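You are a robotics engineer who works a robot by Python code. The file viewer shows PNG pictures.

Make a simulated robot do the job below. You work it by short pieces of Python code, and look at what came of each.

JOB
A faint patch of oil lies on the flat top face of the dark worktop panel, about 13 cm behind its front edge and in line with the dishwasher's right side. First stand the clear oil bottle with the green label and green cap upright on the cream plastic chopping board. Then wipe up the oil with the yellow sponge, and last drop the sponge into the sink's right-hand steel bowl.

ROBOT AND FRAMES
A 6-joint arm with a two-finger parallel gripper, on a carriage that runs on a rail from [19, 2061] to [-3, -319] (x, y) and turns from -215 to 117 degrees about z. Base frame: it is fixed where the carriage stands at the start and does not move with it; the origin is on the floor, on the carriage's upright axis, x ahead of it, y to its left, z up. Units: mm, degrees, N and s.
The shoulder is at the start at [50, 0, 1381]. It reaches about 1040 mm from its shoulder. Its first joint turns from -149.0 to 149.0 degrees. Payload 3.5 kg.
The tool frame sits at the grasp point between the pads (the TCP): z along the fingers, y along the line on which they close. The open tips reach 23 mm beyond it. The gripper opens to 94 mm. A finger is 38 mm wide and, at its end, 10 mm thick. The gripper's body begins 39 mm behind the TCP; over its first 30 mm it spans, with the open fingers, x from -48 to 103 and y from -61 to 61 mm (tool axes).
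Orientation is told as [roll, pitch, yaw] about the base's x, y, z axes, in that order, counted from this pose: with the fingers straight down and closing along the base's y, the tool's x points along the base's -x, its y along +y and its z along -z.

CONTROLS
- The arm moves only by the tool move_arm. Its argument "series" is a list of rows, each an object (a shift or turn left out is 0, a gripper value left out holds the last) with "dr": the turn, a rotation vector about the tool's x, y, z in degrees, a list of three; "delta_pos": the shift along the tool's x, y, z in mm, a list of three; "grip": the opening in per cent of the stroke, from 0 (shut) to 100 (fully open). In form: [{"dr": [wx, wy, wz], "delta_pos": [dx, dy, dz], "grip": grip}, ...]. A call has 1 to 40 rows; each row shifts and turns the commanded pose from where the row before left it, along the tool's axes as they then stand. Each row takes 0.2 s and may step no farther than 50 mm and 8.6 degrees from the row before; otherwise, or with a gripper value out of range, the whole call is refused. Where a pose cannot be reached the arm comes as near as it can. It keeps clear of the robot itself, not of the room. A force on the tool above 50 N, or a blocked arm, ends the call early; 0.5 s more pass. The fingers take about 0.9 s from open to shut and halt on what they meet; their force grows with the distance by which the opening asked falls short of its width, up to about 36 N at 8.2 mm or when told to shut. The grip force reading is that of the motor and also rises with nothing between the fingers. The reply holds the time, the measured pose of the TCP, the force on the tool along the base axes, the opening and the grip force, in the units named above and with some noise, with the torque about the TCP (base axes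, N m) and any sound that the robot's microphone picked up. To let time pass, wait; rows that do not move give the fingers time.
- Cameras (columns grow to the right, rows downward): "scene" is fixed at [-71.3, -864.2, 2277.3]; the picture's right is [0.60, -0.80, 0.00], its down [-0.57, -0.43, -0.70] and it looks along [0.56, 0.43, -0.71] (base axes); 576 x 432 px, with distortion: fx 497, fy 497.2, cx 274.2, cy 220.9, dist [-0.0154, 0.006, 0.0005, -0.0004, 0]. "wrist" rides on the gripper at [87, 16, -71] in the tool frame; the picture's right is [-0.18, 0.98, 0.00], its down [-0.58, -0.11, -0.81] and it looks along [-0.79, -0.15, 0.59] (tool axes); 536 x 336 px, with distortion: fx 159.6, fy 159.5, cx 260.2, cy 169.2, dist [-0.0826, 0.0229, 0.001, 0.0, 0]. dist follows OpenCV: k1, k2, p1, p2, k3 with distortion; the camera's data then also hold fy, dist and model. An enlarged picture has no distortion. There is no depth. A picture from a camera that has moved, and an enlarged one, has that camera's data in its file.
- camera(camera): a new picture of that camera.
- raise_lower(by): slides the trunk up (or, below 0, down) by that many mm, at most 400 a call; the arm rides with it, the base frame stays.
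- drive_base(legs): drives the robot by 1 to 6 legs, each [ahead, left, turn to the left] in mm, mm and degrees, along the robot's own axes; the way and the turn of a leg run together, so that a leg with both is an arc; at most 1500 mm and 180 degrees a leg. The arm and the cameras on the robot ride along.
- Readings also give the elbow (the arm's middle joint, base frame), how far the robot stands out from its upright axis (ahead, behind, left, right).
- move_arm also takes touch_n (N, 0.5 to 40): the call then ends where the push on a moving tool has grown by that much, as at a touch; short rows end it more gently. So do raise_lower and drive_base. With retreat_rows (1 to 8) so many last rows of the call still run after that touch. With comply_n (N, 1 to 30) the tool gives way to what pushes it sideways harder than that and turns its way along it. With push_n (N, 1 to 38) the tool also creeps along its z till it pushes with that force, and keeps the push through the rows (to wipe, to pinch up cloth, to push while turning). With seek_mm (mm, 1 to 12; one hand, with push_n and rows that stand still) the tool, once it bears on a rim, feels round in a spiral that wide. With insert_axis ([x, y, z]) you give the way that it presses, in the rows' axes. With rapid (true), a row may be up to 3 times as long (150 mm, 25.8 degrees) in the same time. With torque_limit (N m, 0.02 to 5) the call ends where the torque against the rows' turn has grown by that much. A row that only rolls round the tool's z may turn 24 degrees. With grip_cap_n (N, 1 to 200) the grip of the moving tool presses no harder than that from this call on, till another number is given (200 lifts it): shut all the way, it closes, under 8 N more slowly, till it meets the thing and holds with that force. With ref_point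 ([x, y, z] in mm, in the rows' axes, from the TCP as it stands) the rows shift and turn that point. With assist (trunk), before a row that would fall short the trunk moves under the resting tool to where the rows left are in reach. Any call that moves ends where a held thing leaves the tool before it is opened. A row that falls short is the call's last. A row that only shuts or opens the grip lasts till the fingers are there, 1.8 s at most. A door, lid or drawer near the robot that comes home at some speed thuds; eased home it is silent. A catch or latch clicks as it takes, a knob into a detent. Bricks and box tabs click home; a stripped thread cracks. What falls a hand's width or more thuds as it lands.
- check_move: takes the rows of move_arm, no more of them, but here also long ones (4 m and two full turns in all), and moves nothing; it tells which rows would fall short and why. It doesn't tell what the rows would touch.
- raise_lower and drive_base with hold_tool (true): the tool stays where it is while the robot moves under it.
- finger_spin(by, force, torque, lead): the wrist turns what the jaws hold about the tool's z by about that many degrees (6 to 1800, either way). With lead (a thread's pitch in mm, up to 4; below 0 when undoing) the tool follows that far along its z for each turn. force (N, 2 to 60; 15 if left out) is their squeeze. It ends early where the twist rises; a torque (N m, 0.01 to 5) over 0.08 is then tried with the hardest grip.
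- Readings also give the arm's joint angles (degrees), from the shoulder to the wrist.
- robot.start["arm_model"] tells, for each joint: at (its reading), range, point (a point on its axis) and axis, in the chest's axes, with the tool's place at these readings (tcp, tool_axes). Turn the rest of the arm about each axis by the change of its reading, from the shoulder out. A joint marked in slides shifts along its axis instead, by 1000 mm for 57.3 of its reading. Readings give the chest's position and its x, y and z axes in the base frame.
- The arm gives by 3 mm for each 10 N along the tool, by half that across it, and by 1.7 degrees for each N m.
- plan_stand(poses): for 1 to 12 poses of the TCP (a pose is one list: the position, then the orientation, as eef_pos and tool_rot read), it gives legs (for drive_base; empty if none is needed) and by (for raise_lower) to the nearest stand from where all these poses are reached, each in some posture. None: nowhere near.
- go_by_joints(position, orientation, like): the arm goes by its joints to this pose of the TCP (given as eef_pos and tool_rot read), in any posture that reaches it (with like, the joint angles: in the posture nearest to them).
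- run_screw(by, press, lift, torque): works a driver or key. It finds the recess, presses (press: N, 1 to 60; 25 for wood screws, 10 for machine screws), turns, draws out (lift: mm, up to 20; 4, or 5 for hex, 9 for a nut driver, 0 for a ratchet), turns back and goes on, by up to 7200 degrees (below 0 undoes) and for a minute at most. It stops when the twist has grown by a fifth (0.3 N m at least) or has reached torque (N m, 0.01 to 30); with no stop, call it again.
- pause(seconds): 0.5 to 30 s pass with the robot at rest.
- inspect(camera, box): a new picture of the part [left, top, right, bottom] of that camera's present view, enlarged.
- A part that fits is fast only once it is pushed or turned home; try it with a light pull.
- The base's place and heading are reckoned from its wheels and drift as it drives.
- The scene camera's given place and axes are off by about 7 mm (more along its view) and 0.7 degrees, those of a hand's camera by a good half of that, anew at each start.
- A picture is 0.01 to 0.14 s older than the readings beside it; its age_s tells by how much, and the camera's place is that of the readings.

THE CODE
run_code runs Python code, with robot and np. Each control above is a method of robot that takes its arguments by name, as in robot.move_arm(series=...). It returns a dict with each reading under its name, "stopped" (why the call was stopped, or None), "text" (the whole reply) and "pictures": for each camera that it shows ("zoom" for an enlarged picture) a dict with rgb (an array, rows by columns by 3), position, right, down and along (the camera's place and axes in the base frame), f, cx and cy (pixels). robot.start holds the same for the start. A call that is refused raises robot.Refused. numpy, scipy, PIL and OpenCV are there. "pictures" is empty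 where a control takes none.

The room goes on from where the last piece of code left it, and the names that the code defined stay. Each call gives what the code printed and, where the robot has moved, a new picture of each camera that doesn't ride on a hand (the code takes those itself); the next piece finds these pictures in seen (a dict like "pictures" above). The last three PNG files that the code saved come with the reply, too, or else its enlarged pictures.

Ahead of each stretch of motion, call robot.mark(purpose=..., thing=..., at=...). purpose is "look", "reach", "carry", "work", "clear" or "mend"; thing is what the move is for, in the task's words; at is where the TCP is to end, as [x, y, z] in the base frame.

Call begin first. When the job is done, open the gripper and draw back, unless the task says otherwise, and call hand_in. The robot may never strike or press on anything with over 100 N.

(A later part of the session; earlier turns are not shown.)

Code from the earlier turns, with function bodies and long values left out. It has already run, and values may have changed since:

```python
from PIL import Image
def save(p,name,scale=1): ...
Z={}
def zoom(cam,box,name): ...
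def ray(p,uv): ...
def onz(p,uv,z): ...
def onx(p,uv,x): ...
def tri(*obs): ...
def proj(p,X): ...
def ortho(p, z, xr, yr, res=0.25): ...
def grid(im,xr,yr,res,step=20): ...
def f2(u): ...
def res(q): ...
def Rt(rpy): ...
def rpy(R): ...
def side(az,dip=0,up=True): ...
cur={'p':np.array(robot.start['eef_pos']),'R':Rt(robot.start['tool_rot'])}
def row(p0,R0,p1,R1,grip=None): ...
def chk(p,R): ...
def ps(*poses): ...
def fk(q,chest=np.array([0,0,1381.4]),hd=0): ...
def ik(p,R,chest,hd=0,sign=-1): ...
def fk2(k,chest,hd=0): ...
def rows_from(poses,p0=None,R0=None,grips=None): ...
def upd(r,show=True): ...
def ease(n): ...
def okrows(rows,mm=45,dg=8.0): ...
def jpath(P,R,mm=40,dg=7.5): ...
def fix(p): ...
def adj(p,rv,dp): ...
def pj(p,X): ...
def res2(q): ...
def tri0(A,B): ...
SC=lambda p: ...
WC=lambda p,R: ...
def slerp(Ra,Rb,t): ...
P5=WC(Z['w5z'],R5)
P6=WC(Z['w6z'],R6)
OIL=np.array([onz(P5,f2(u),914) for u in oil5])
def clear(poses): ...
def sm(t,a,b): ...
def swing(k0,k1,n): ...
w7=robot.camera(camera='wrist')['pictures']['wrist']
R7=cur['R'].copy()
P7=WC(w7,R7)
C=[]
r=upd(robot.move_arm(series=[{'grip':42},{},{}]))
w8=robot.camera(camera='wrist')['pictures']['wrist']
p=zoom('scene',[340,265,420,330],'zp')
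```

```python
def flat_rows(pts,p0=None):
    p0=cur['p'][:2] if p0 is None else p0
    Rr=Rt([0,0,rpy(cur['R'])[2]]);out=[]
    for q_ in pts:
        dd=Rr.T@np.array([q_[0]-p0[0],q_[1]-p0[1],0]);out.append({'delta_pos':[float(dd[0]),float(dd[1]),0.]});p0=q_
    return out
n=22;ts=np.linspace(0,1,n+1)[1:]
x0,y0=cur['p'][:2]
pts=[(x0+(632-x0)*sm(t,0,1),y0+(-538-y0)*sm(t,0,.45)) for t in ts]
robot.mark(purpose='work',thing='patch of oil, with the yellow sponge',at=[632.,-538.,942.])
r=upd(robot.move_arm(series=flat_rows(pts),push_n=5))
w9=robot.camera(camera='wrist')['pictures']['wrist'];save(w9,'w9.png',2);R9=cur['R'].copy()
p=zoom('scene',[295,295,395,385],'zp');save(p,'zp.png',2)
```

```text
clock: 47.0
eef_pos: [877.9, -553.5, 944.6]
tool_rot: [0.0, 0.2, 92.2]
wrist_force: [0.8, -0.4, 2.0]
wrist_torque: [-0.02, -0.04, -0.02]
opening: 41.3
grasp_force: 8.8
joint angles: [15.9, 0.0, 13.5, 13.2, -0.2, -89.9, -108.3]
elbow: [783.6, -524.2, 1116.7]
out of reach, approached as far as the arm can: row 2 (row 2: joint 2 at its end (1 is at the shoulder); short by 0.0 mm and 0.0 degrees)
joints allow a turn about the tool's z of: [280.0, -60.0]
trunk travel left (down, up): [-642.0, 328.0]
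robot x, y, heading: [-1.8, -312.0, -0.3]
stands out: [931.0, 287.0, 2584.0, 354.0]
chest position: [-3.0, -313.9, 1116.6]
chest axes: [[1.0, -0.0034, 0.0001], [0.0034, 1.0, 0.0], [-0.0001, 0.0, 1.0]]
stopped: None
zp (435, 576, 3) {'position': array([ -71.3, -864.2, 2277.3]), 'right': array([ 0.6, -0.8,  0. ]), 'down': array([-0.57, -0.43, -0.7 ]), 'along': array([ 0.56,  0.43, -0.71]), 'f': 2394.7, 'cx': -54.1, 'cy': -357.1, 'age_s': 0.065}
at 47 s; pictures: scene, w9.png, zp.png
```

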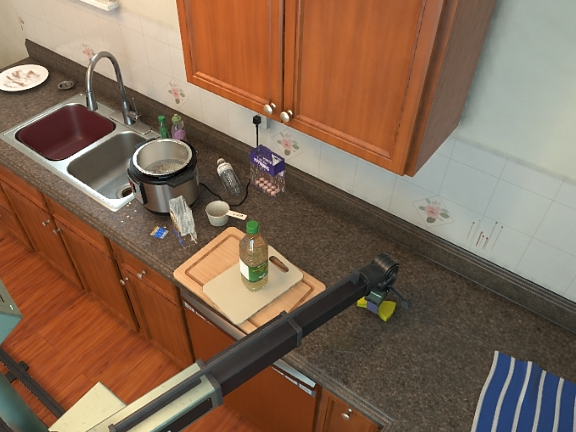

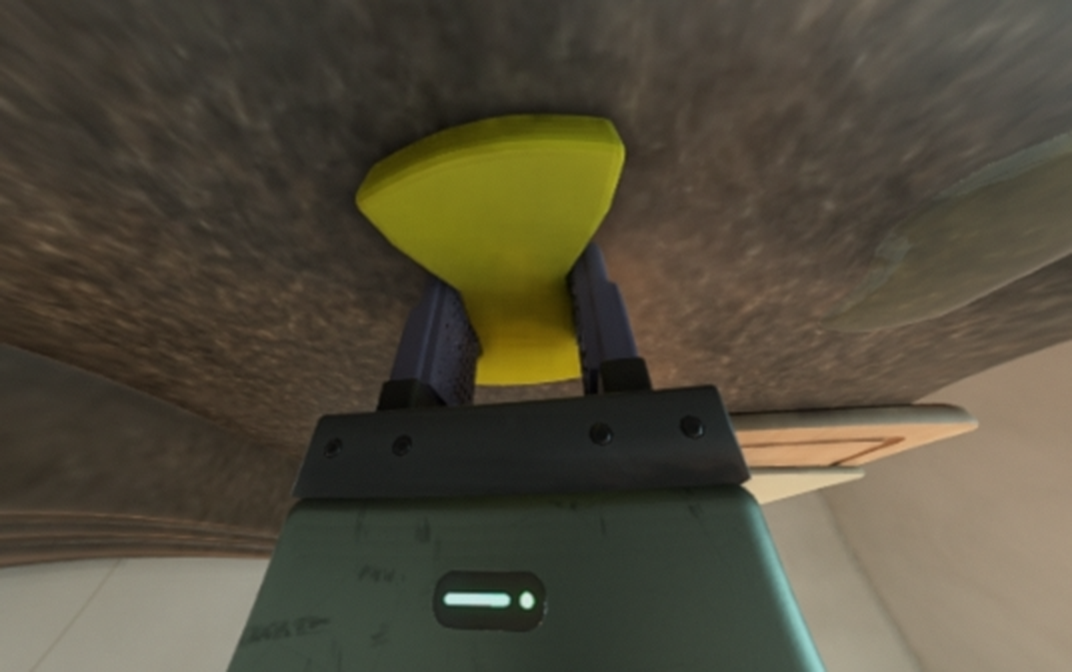

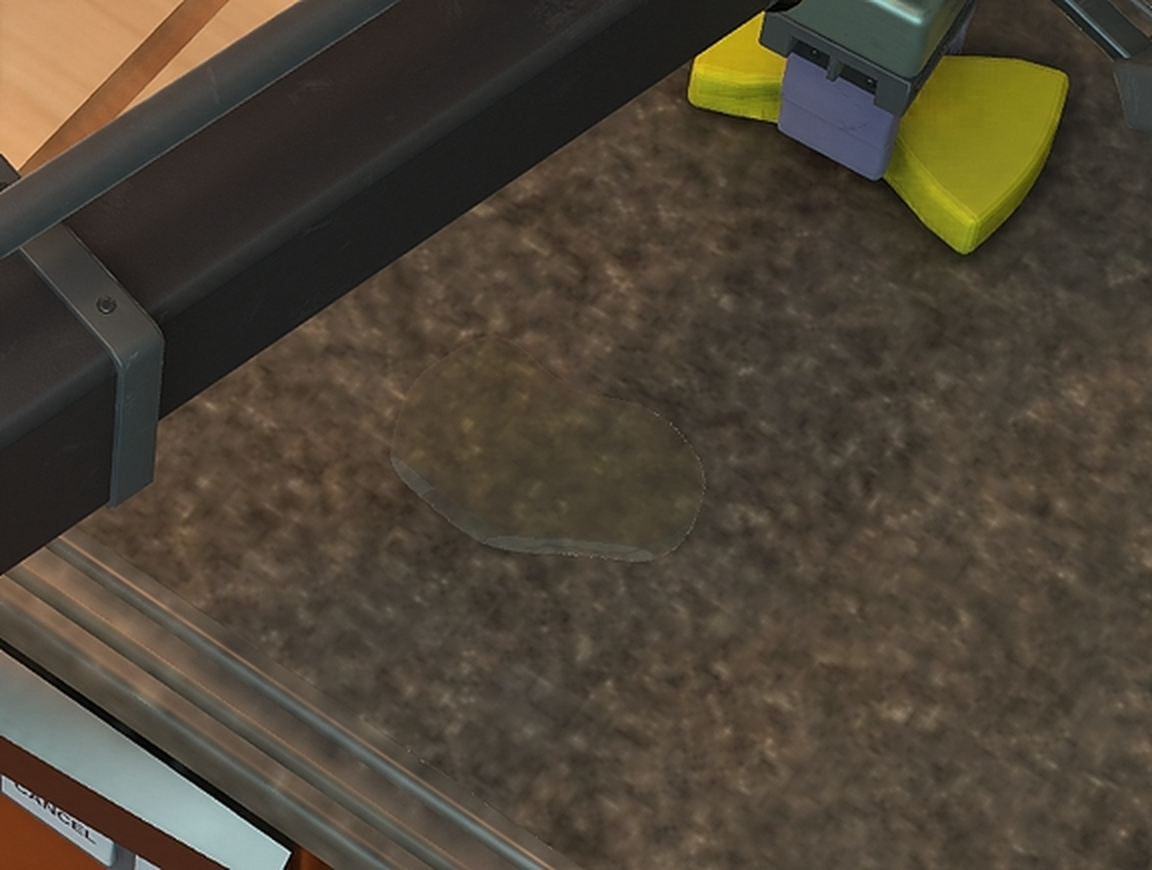

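```python
r=upd(robot.raise_lower(by=-3))
if r['wrist_force'][2]<12:
    n=22;ts=np.linspace(0,1,n+1)[1:]
    x0,y0=cur['p'][:2]
    pts=[(x0+(632-x0)*sm(t,0,1),y0+(-538-y0)*sm(t,0,.45)) for t in ts]
    r=upd(robot.move_arm(series=flat_rows(pts)))
w9=robot.camera(camera='wrist')['pictures']['wrist'];save(w9,'w9.png',2);R9=cur['R'].copy()
p=zoom('wrist',[20,70,260,230],'w9z');save(p,'w9z.png',2)
p=zoom('scene',[295,295,395,385],'zp');save(p,'zp.png',2)
```

```text
clock: 47.6
eef_pos: [877.6, -554.2, 941.4]
tool_rot: [-0.1, 0.2, 92.2]
wrist_force: [0.9, -1.4, 7.8]
wrist_torque: [-0.01, -0.05, 0.01]
opening: 41.8
grasp_force: 9.3
joint angles: [15.9, 0.0, 13.5, 13.2, -0.2, -89.9, -108.3]
elbow: [783.4, -525.8, 1111.0]
trunk travel left (down, up): [-639.0, 331.0]
robot x, y, heading: [-1.8, -312.0, -0.3]
stands out: [930.0, 287.0, 2584.0, 354.0]
chest position: [-4.8, -312.1, 1112.3]
chest axes: [[1.0, -0.0034, 0.0006], [0.0034, 1.0, -0.0002], [-0.0006, 0.0002, 1.0]]
stopped: None
clock: 52.5
eef_pos: [633.3, -536.7, 940.9]
tool_rot: [-0.2, 0.2, 92.0]
wrist_force: [1.6, -0.4, 3.5]
wrist_torque: [-0.03, -0.13, -0.02]
opening: 41.5
grasp_force: 9.0
joint angles: [20.8, 0.0, 6.6, 6.3, -0.1, -89.8, -113.1]
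elbow: [537.8, -504.2, 1114.3]
joints allow a turn about the tool's z of: [280.0, -60.0]
trunk travel left (down, up): [-639.0, 331.0]
robot x, y, heading: [-1.8, -312.0, -0.3]
stands out: [685.0, 287.0, 2584.0, 339.0]
chest position: [-4.3, -312.2, 1112.8]
chest axes: [[1.0, -0.0035, 0.0001], [0.0035, 1.0, -0.0001], [-0.0001, 0.0001, 1.0]]
stopped: None
w9z (332, 536, 3) {'position': array([ 619.6, -624.9, 1013.6]), 'right': array([-0.99,  0.15, -0.  ]), 'down': array([0.09, 0.59, 0.8 ]), 'along': array([ 0.12,  0.8 , -0.59]), 'f': 311.2, 'cx': 517.4, 'cy': 207.0, 'age_s': 0.039}
zp (435, 576, 3) {'position': array([ -71.3, -864.2, 2277.3]), 'right': array([ 0.6, -0.8,  0. ]), 'down': array([-0.57, -0.43, -0.7 ]), 'along': array([ 0.56,  0.43, -0.71]), 'f': 2394.7, 'cx': -54.1, 'cy': -357.1, 'age_s': 0.089}
at 52 s; pictures: scene, w9.png, w9z.png, zp.png
```

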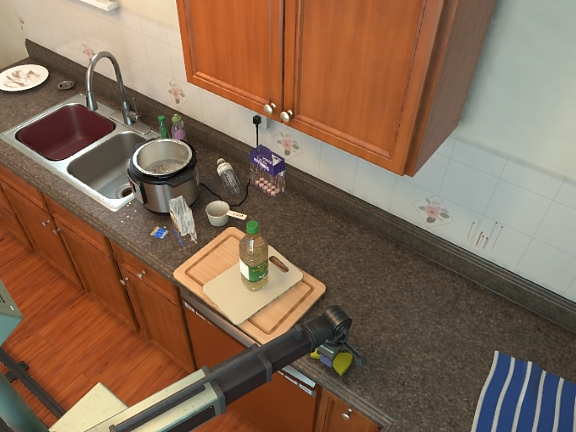

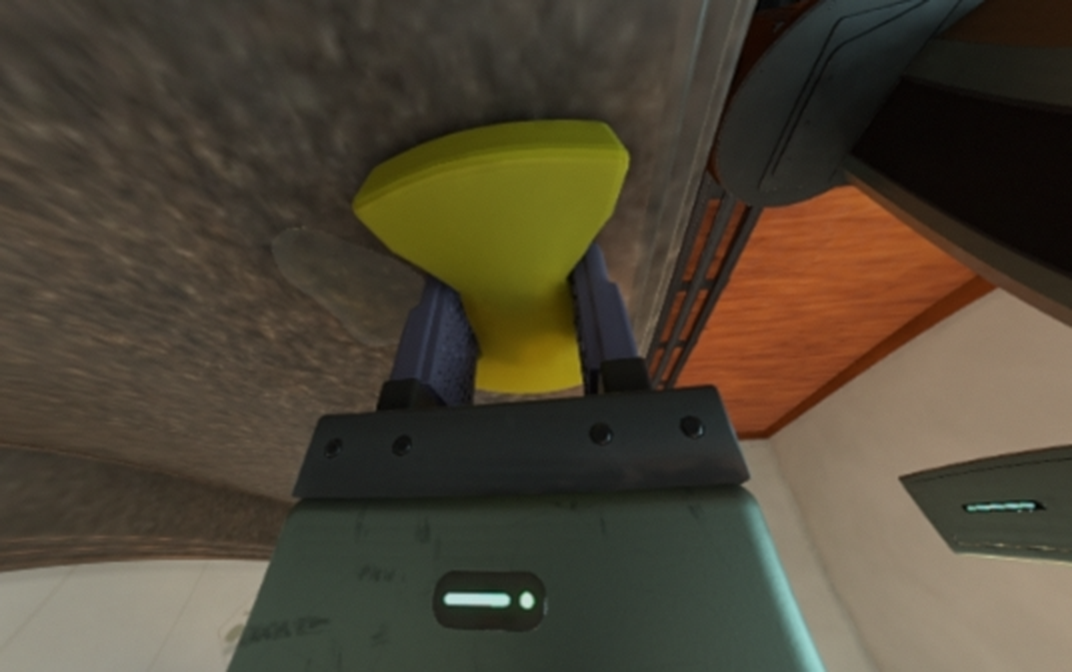

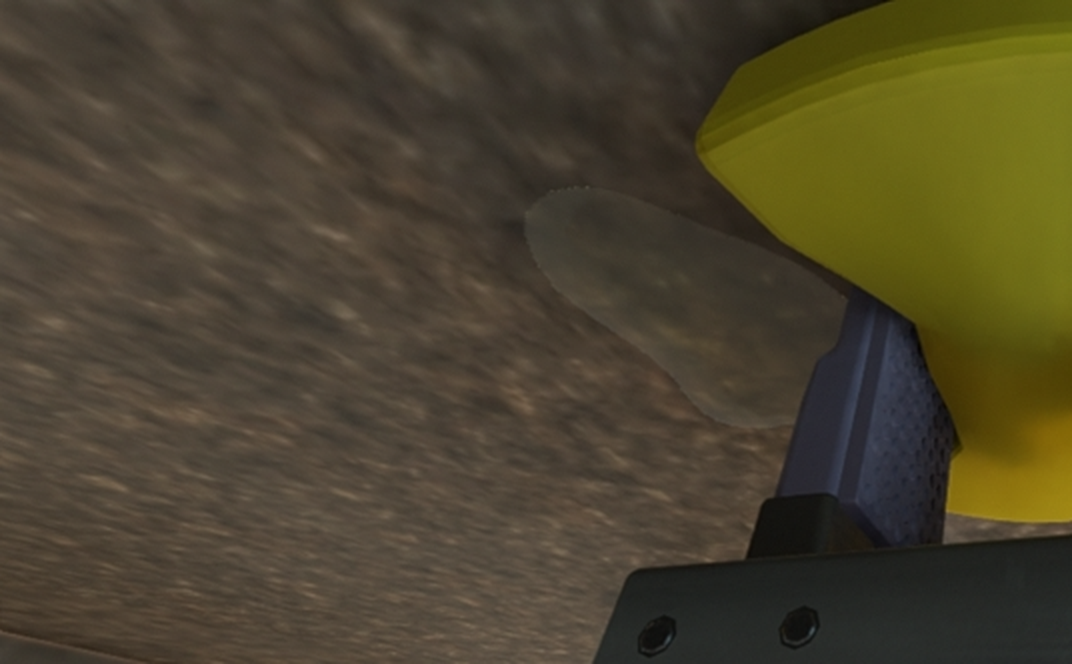

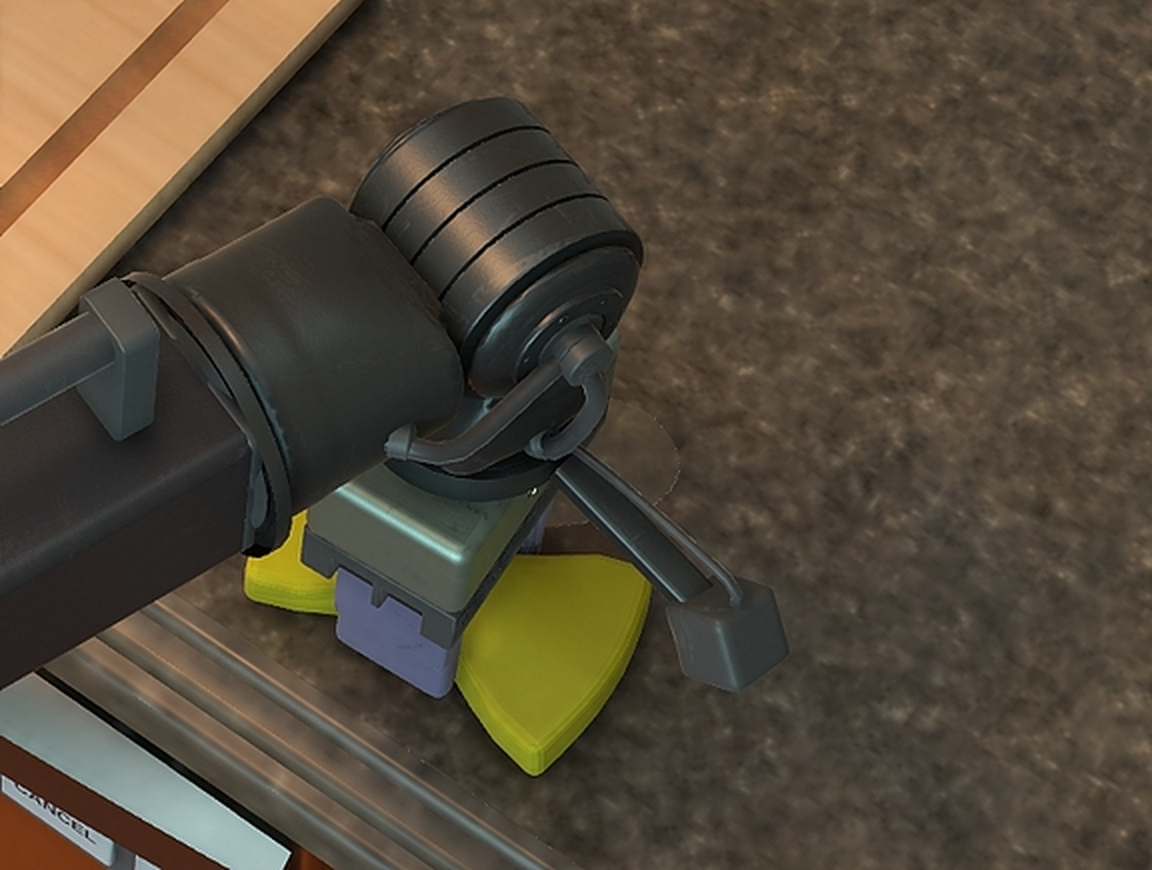

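```python
def strokes(way,n=11):
    pts=[];a=cur['p'][:2]
    for b in way:
        pts+=[(a[0]+(b[0]-a[0])*sm(t,0,1),a[1]+(b[1]-a[1])*sm(t,0,.4)) for t in np.linspace(0,1,n+1)[1:]];a=b
    return flat_rows(pts)
robot.mark(purpose='work',thing='patch of oil, with the yellow sponge',at=[785.,-538.,941.])
r=upd(robot.move_arm(series=strokes([(765,-545),(635,-531),(785,-538)])))
w9=robot.camera(camera='wrist')['pictures']['wrist'];save(w9,'w9.png',2);R9=cur['R'].copy()
p=zoom('wrist',[290,50,480,210],'w9z');save(p,'w9z.png',2)
p=zoom('scene',[295,295,395,385],'zp');save(p,'zp.png',2)
```

```text
clock: 59.4
eef_pos: [784.4, -538.7, 941.7]
tool_rot: [0.2, 0.2, 92.0]
wrist_force: [-1.6, -0.6, 3.4]
wrist_torque: [0.0, 0.06, 0.01]
opening: 41.5
grasp_force: 9.0
joint angles: [16.8, 0.0, 10.8, 10.5, -0.2, -90.1, -109.1]
elbow: [691.0, -508.6, 1113.8]
joints allow a turn about the tool's z of: [280.0, -60.0]
trunk travel left (down, up): [-639.0, 331.0]
robot x, y, heading: [-1.8, -312.0, -0.3]
stands out: [837.0, 287.0, 2584.0, 340.0]
chest position: [-4.5, -312.2, 1112.8]
chest axes: [[1.0, -0.0035, 0.0003], [0.0035, 1.0, -0.0001], [-0.0003, 0.0001, 1.0]]
stopped: None
w9z (332, 536, 3) {'position': array([ 771.5, -625.5, 1014. ]), 'right': array([-0.99,  0.15,  0.  ]), 'down': array([0.09, 0.59, 0.8 ]), 'along': array([ 0.12,  0.8 , -0.59]), 'f': 307.6, 'cx': 11.2, 'cy': 248.0, 'age_s': 0.035}
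zp (435, 576, 3) {'position': array([ -71.3, -864.2, 2277.3]), 'right': array([ 0.6, -0.8,  0. ]), 'down': array([-0.57, -0.43, -0.7 ]), 'along': array([ 0.56,  0.43, -0.71]), 'f': 2394.7, 'cx': -54.1, 'cy': -357.1, 'age_s': 0.085}
at 59 s; pictures: scene, w9.png, w9z.png, zp.png
```

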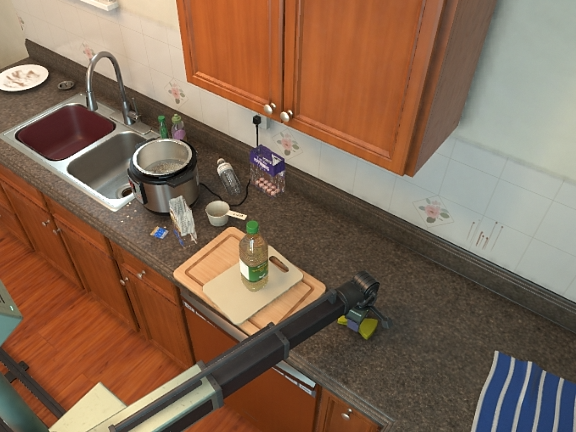

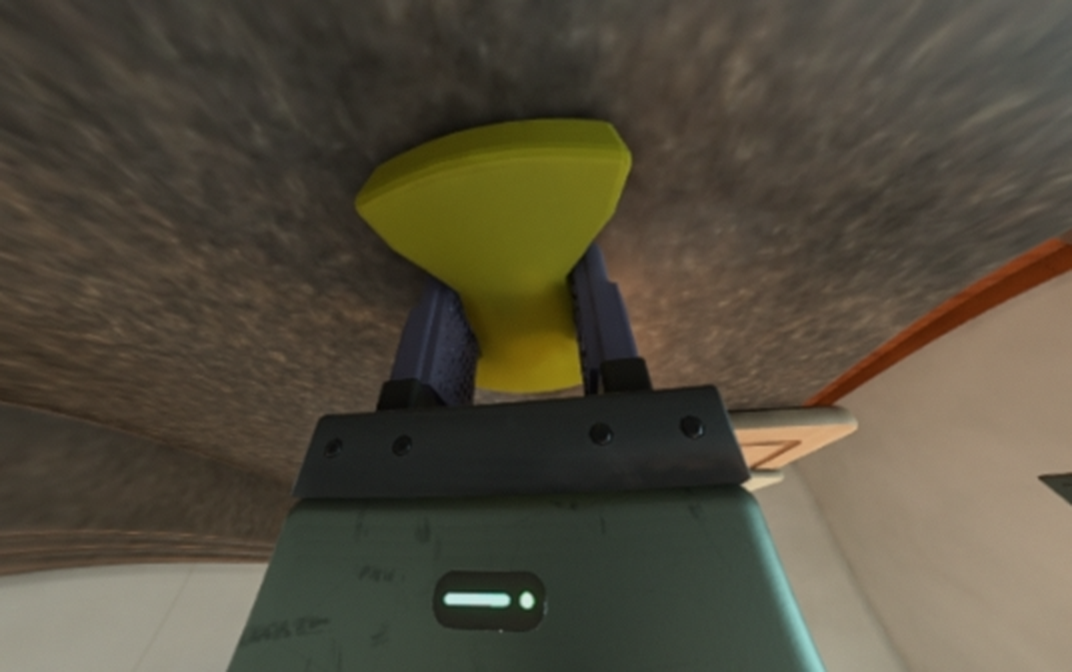

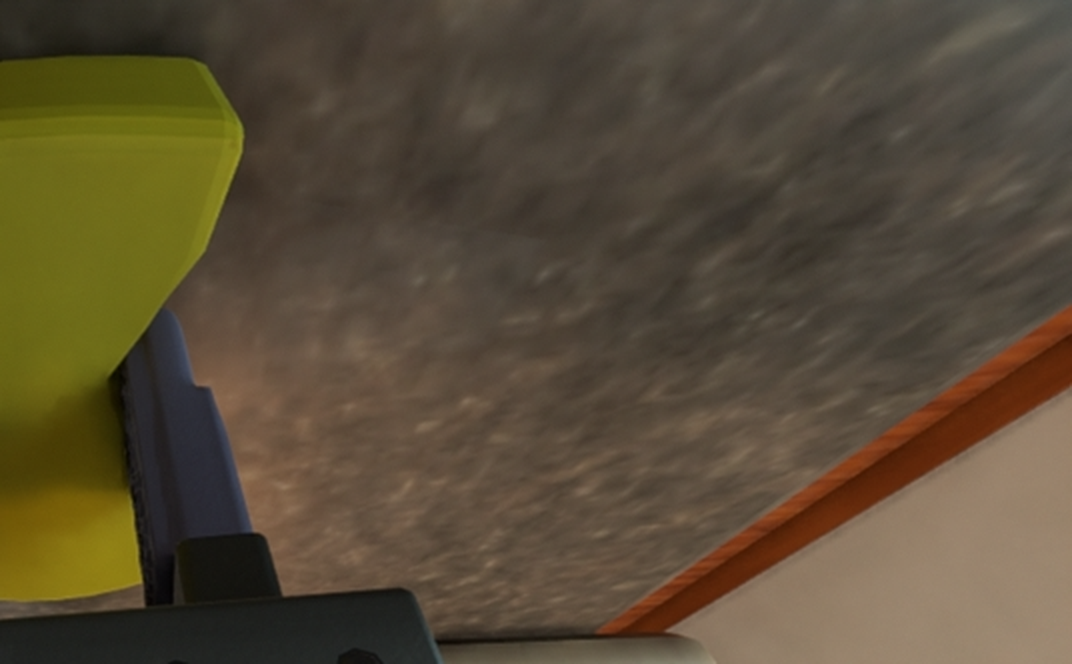

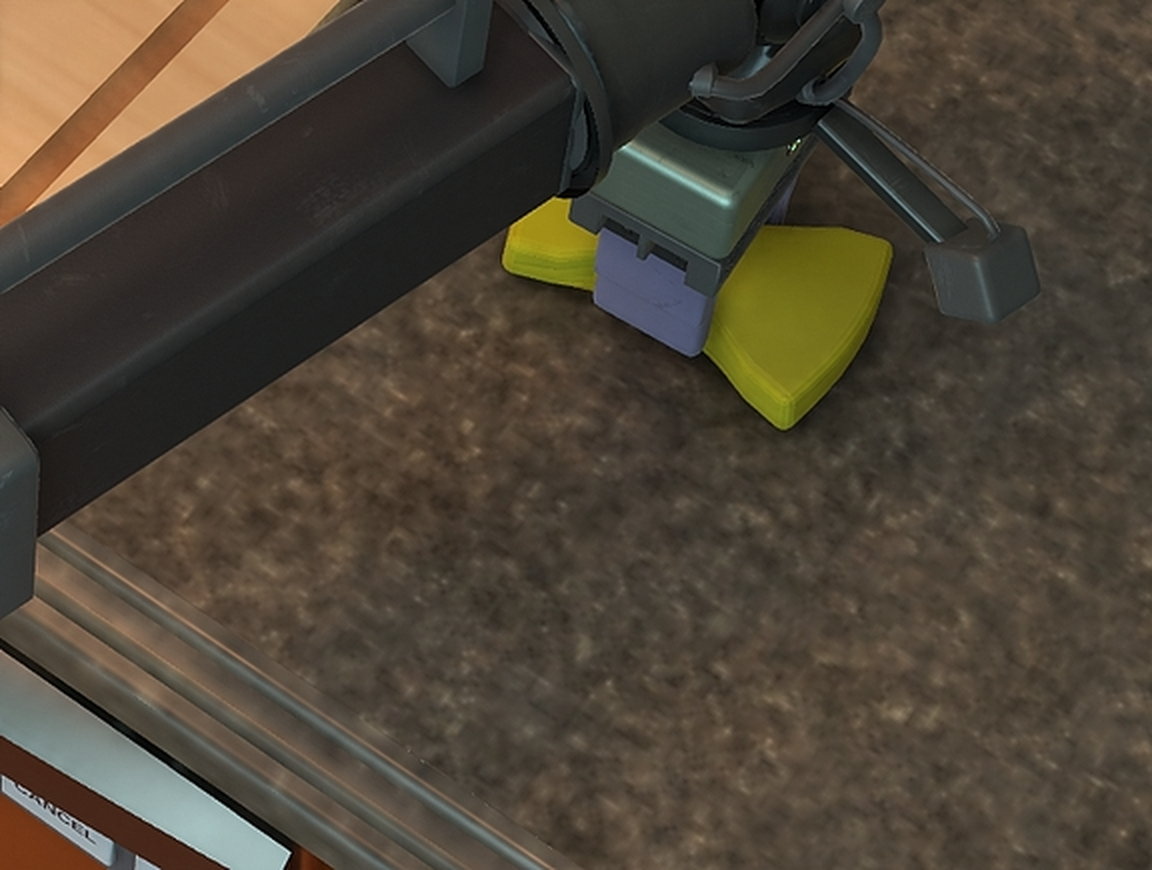

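```python
def avg(cam,box,n=6):
    ims=[]
    for i in range(n):
        p=robot.inspect(camera=cam,box=box)['pictures']['zoom'];ims.append(p['rgb'].astype(float))
    return p,np.mean(ims,0)
def enh(a,name,lo=3,hi=99):
    l,h=np.percentile(a,[lo,hi]);Image.fromarray(np.clip((a-l)/(h-l)*255,0,255).astype(np.uint8)).resize((a.shape[1]*2,a.shape[0]*2),Image.LANCZOS).save(name)
p,a=avg('wrist',[320,95,430,185]);enh(a,'e1.png');A1=(p,a)
print(proj(WC(p,R9),OIL)*2)
p,a=avg('scene',[315,318,372,362]);enh(a,'e2.png');A2=(p,a)
print(proj(SC(p),OIL)*2)
```

```text
[[ 128.49  489.06]
 [ 184.38  312.97]
 [ 173.76   89.42]
 [ 379.61 -146.85]
 [ 800.4  -219.07]
 [ 838.28  132.83]
 [ 754.64  289.37]
 [ 597.91  437.62]
 [ 338.55  517.01]]
[[444.42 232.93]
 [619.96 347.65]
 [807.76 417.23]
 [874.08 541.07]
 [774.18 688.18]
 [496.21 678.85]
 [364.08 624.26]
 [244.23 513.45]
 [274.67 336.28]]
at 59 s; pictures: e1.png, e2.png
```

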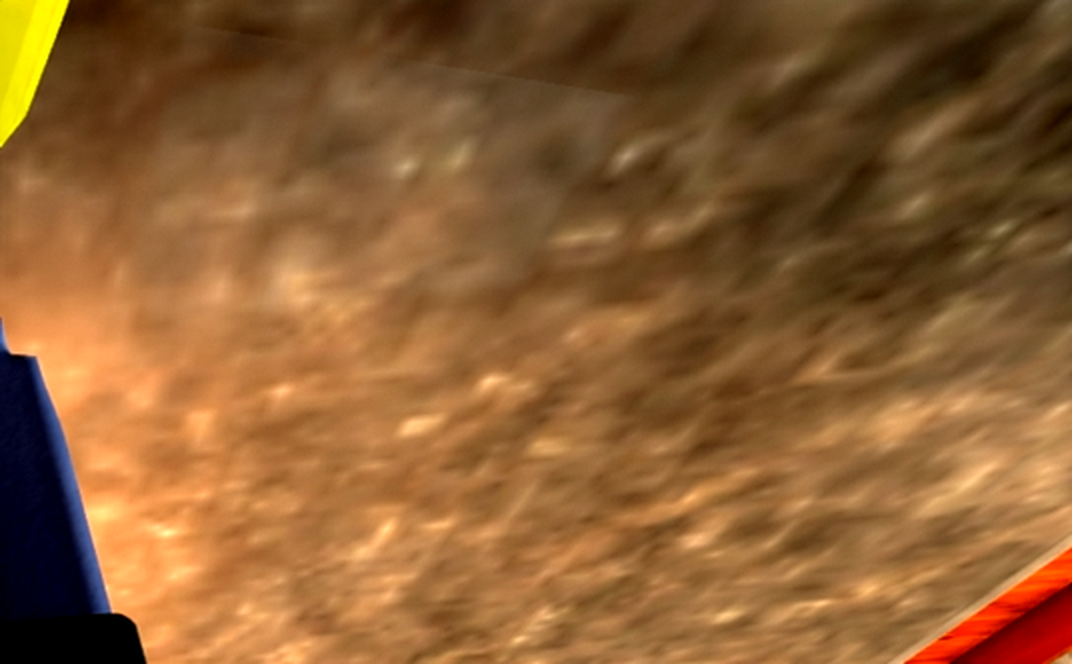

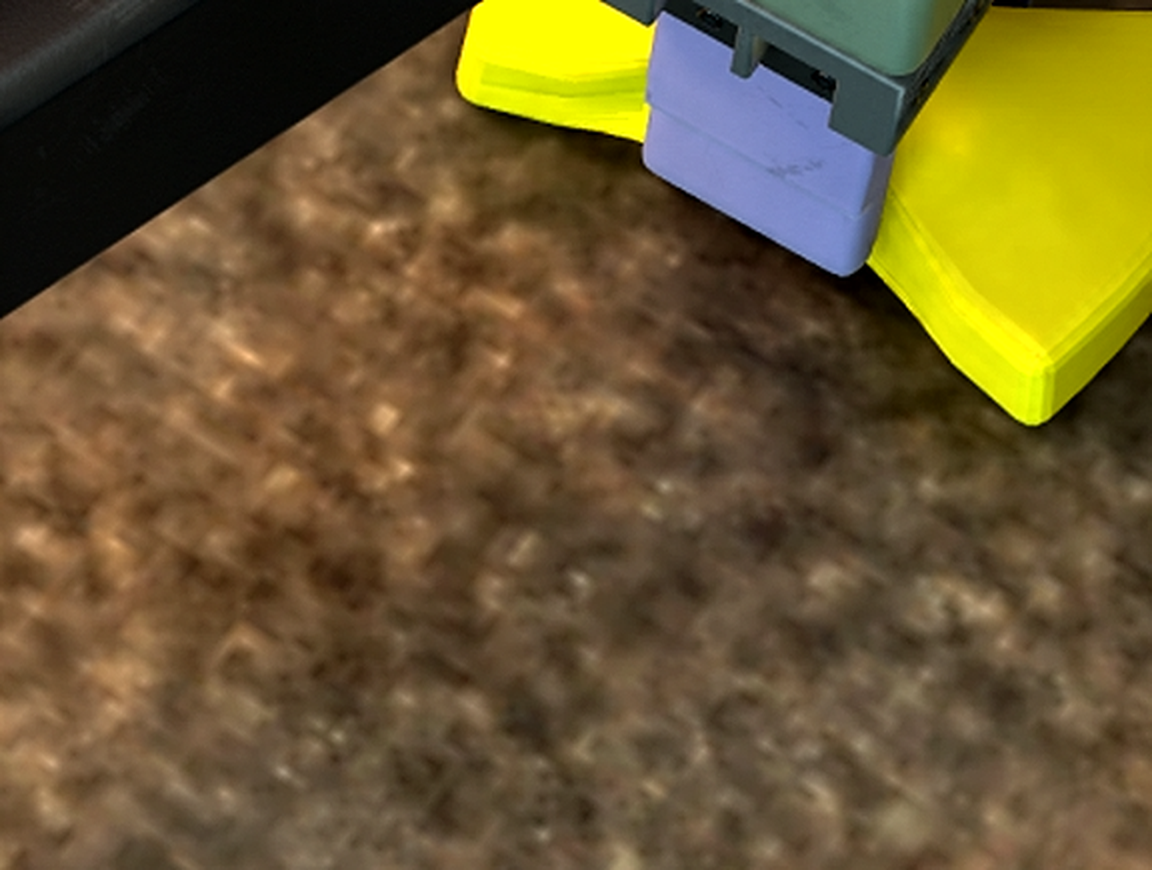

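```python
pw=WC(A1[0],R9)
for u in [(200,28),(410,62),(630,95),(560,200),(510,285)]:
    o,v=ray(pw,f2(u));X=onz(pw,f2(u),914);vr=v*[1,1,-1]
    print(X,vr,'refl at z1070',X+vr*(156/vr[2]))
xr=(600,780);yr=(-640,-440)
q_=dict(WC(Z['w9z'],R9));im=ortho(q_,914,xr,yr,.25).astype(float)
l,h=np.percentile(im[300:600,200:600],[0.5,99.5]);Image.fromarray(grid(np.clip((im-l)/(h-l)*255,0,255).astype(np.uint8),xr,yr,.25)).save('o2.png')
q_=dict(SC(A2[0]));q_['rgb']=A2[1].astype(np.uint8);im=ortho(q_,914,xr,yr,.25).astype(float)
l,h=np.percentile(im[300:600,200:600],[0.5,99.5]);Image.fromarray(grid(np.clip((im-l)/(h-l)*255,0,255).astype(np.uint8),xr,yr,.25)).save('o3.png')
```

```text
[ 730.78 -570.76  914.  ] [-0.32  0.48  0.82] refl at z1070 [ 670.1  -478.45 1070.  ]
[ 709.89 -564.33  914.  ] [-0.45  0.49  0.75] refl at z1070 [ 616.77 -462.05 1070.  ]
[ 686.91 -557.52  914.  ] [-0.56  0.49  0.67] refl at z1070 [ 558.1  -444.67 1070.  ]
[ 687.87 -545.29  914.  ] [-0.53  0.55  0.65] refl at z1070 [ 560.57 -413.45 1070.  ]
[ 688.02 -533.52  914.  ] [-0.51  0.6   0.62] refl at z1070 [ 560.95 -383.41 1070.  ]
at 59 s; pictures: o2.png, o3.png
```

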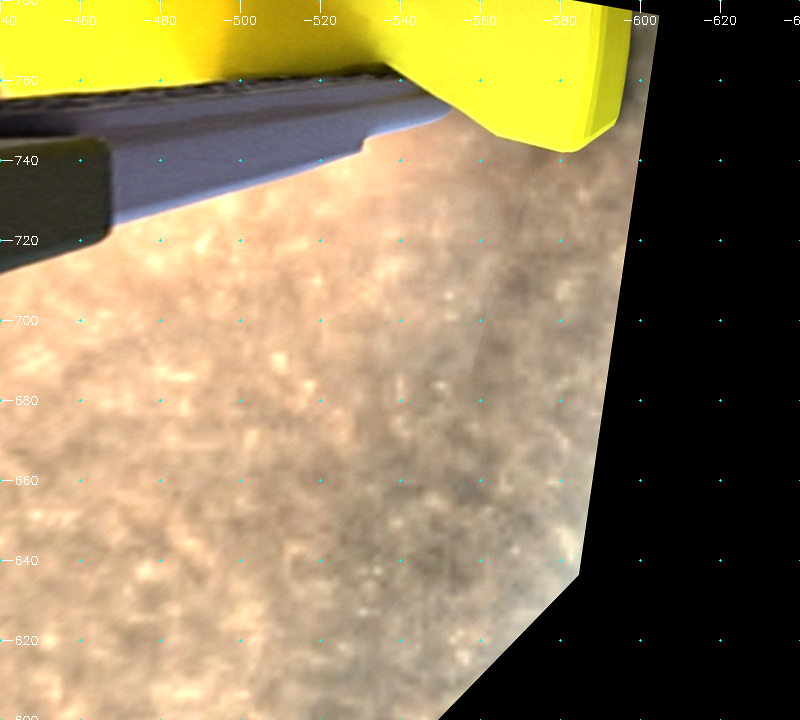

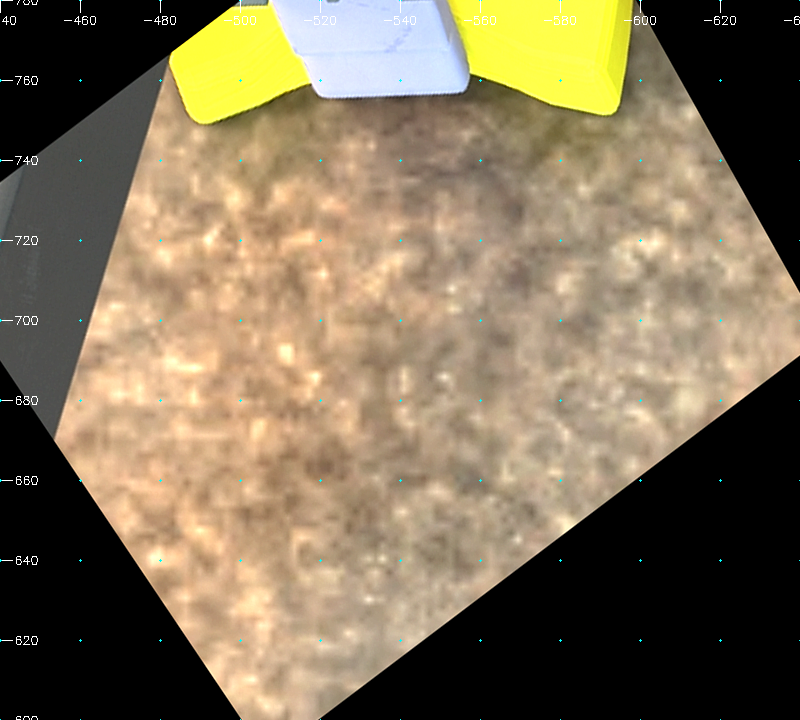

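```python
robot.mark(purpose='work',thing='patch of oil, with the yellow sponge',at=[630.,-538.,941.])
r=upd(robot.move_arm(series=strokes([(630,-538)],14)))
R9=cur['R'].copy()
p=zoom('wrist',[20,70,260,230],'w10z');save(p,'w10z.png',2)
ZS=SC(Z['zs'])
for uv in [(110,245),(250,338),(290,130),(355,155),(180,297),(200,180)]: print('sink',onz(ZS,uv,917))
print('drain',[onz(ZS,(298,316),z) for z in (760,740,720)])
print('pot',onz(ZS,(425,335),914),[onz(ZS,(405,208),z) for z in (1100,1130,1160)])
xr=(500,1250);yr=(300,1400)
sc=robot.inspect(camera='scene',box=[0,30,220,230])['pictures']['zoom'];save(sc,'sk.png',2)
Image.fromarray(grid(ortho(SC(sc),917,xr,yr,1),xr,yr,1,100)).save('o4.png')
```

```text
clock: 62.4
eef_pos: [631.5, -537.8, 941.4]
tool_rot: [-0.2, 0.3, 92.1]
wrist_force: [1.7, 0.6, 2.9]
wrist_torque: [-0.01, -0.07, 0.01]
opening: 41.5
grasp_force: 8.0
joint angles: [20.9, 0.0, 6.6, 6.3, -0.1, -89.8, -113.2]
elbow: [536.5, -503.1, 1112.0]
joints allow a turn about the tool's z of: [280.0, -60.0]
trunk travel left (down, up): [-639.0, 331.0]
robot x, y, heading: [-1.8, -312.0, -0.3]
stands out: [684.0, 287.0, 2584.0, 339.0]
chest position: [-4.3, -312.1, 1112.8]
chest axes: [[1.0, -0.0034, 0.0001], [0.0034, 1.0, -0.0001], [-0.0001, 0.0001, 1.0]]
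stopped: None
w10z (332, 536, 3) {'position': array([ 618.3, -624.4, 1013.3]), 'right': array([-0.99,  0.15, -0.  ]), 'down': array([0.08, 0.59, 0.8 ]), 'along': array([ 0.12,  0.8 , -0.59]), 'f': 311.2, 'cx': 517.4, 'cy': 207.0, 'age_s': 0.026}
sink [704.62 837.33 917.  ]
sink [697.07 535.99 917.  ]
sink [1034.55  847.53  917.  ]
sink [1050.18  722.94  917.  ]
sink [693.65 672.84 917.  ]
sink [873.94 856.41 917.  ]
drain [array([859.6 , 679.07, 760.  ]), array([871.93, 699.46, 740.  ]), array([884.26, 719.85, 720.  ])]
pot [839.24 362.6  914.  ] [array([ 860.87,  379.11, 1100.  ]), array([ 836.97,  347.33, 1130.  ]), array([ 813.07,  315.55, 1160.  ])]
at 62 s; pictures: scene, w10z.png, sk.png, o4.png
```

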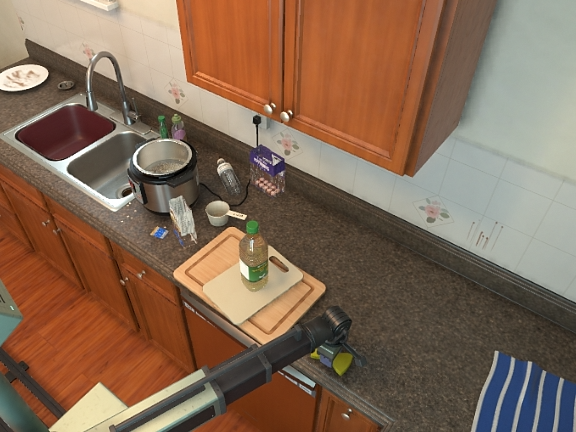

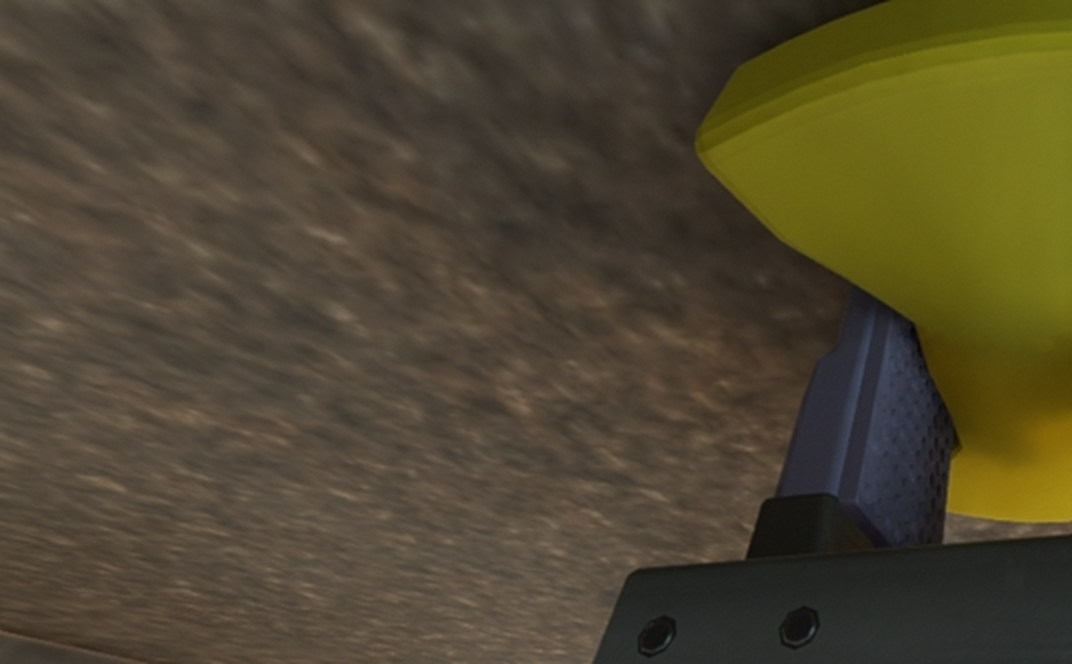

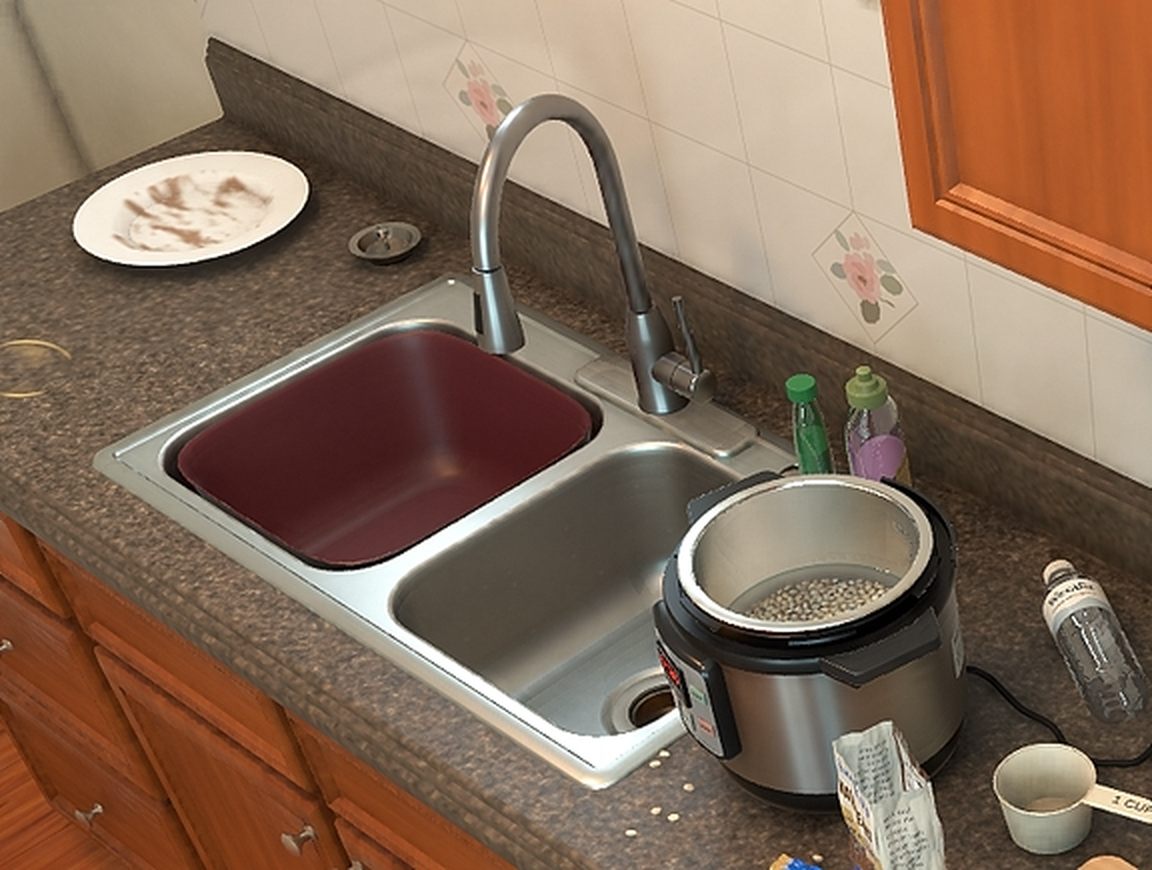

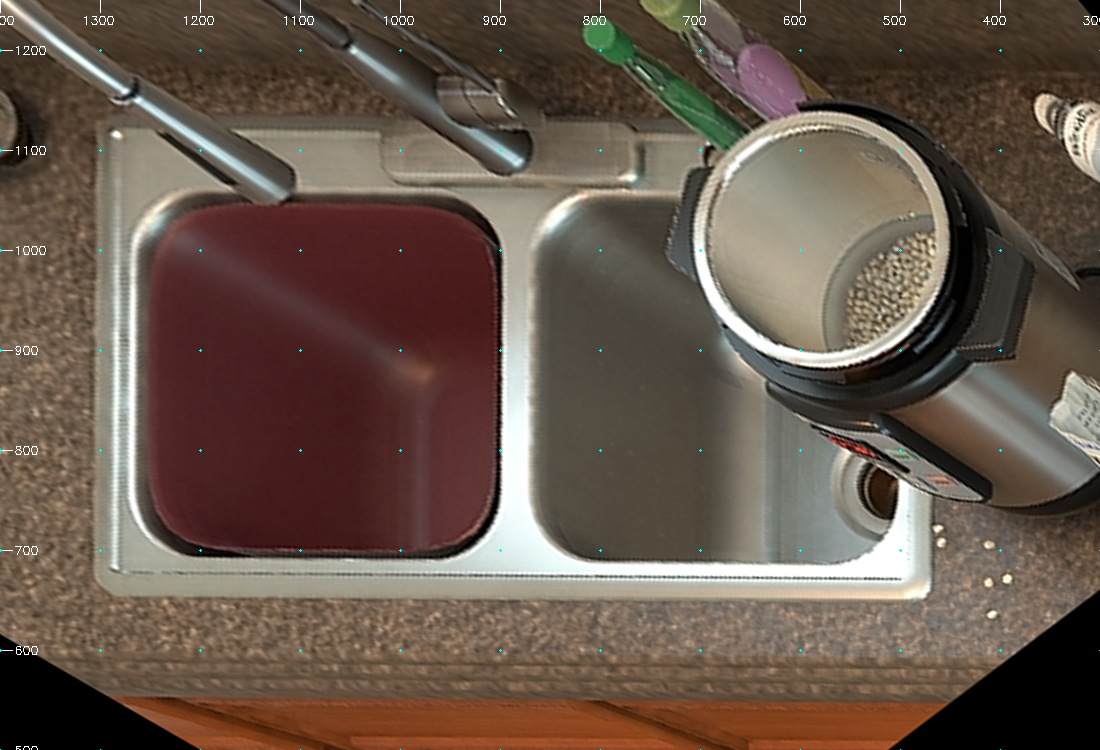

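```python
robot.mark(purpose='carry',thing='yellow sponge',at=[800.,700.,860.])
r=upd(robot.raise_lower(by=320))
R10=cur['R'].copy()
p=zoom('wrist',[165,10,290,115],'w11z');save(p,'w11z.png',2)
print(proj(WC(p,R10),OIL)*2)
w11=robot.camera(camera='wrist')['pictures']['wrist'];save(w11,'w11.png',2)
p=zoom('scene',[295,295,395,385],'zp');save(p,'zp.png',2)
```

```text
clock: 66.4
eef_pos: [630.0, -536.7, 1261.0]
tool_rot: [0.0, 0.2, 92.3]
wrist_force: [0.0, 0.3, 0.5]
wrist_torque: [0.03, 0.01, 0.0]
opening: 40.5
grasp_force: 5.1
joint angles: [20.9, 0.0, 6.5, 6.3, -0.2, -89.9, -113.2]
elbow: [535.1, -501.5, 1434.1]
trunk travel left (down, up): [-959.0, 11.0]
robot x, y, heading: [-1.8, -312.0, -0.3]
stands out: [682.0, 287.0, 2584.0, 339.0]
chest position: [-3.3, -313.5, 1433.3]
chest axes: [[1.0, -0.0034, 0.0], [0.0034, 1.0, 0.0], [0.0, 0.0, 1.0]]
stopped: None
w11z (332, 536, 3) {'position': array([ 617.1, -624.7, 1333.3]), 'right': array([-0.99,  0.15, -0.  ]), 'down': array([0.09, 0.59, 0.8 ]), 'along': array([ 0.12,  0.8 , -0.59]), 'f': 450.0, 'cx': 367.9, 'cy': 486.6, 'age_s': 0.035}
[[511.73 348.36]
 [484.21 246.67]
 [433.4  144.31]
 [445.93  59.24]
 [536.78  36.88]
 [634.81 162.67]
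 [659.39 235.1 ]
 [660.23 316.87]
 [596.61 367.04]]
zp (435, 576, 3) {'position': array([ -71.3, -864.2, 2277.3]), 'right': array([ 0.6, -0.8,  0. ]), 'down': array([-0.57, -0.43, -0.7 ]), 'along': array([ 0.56,  0.43, -0.71]), 'f': 2394.7, 'cx': -54.1, 'cy': -357.1, 'age_s': 0.085}
at 66 s; pictures: scene, w11z.png, w11.png, zp.png
```

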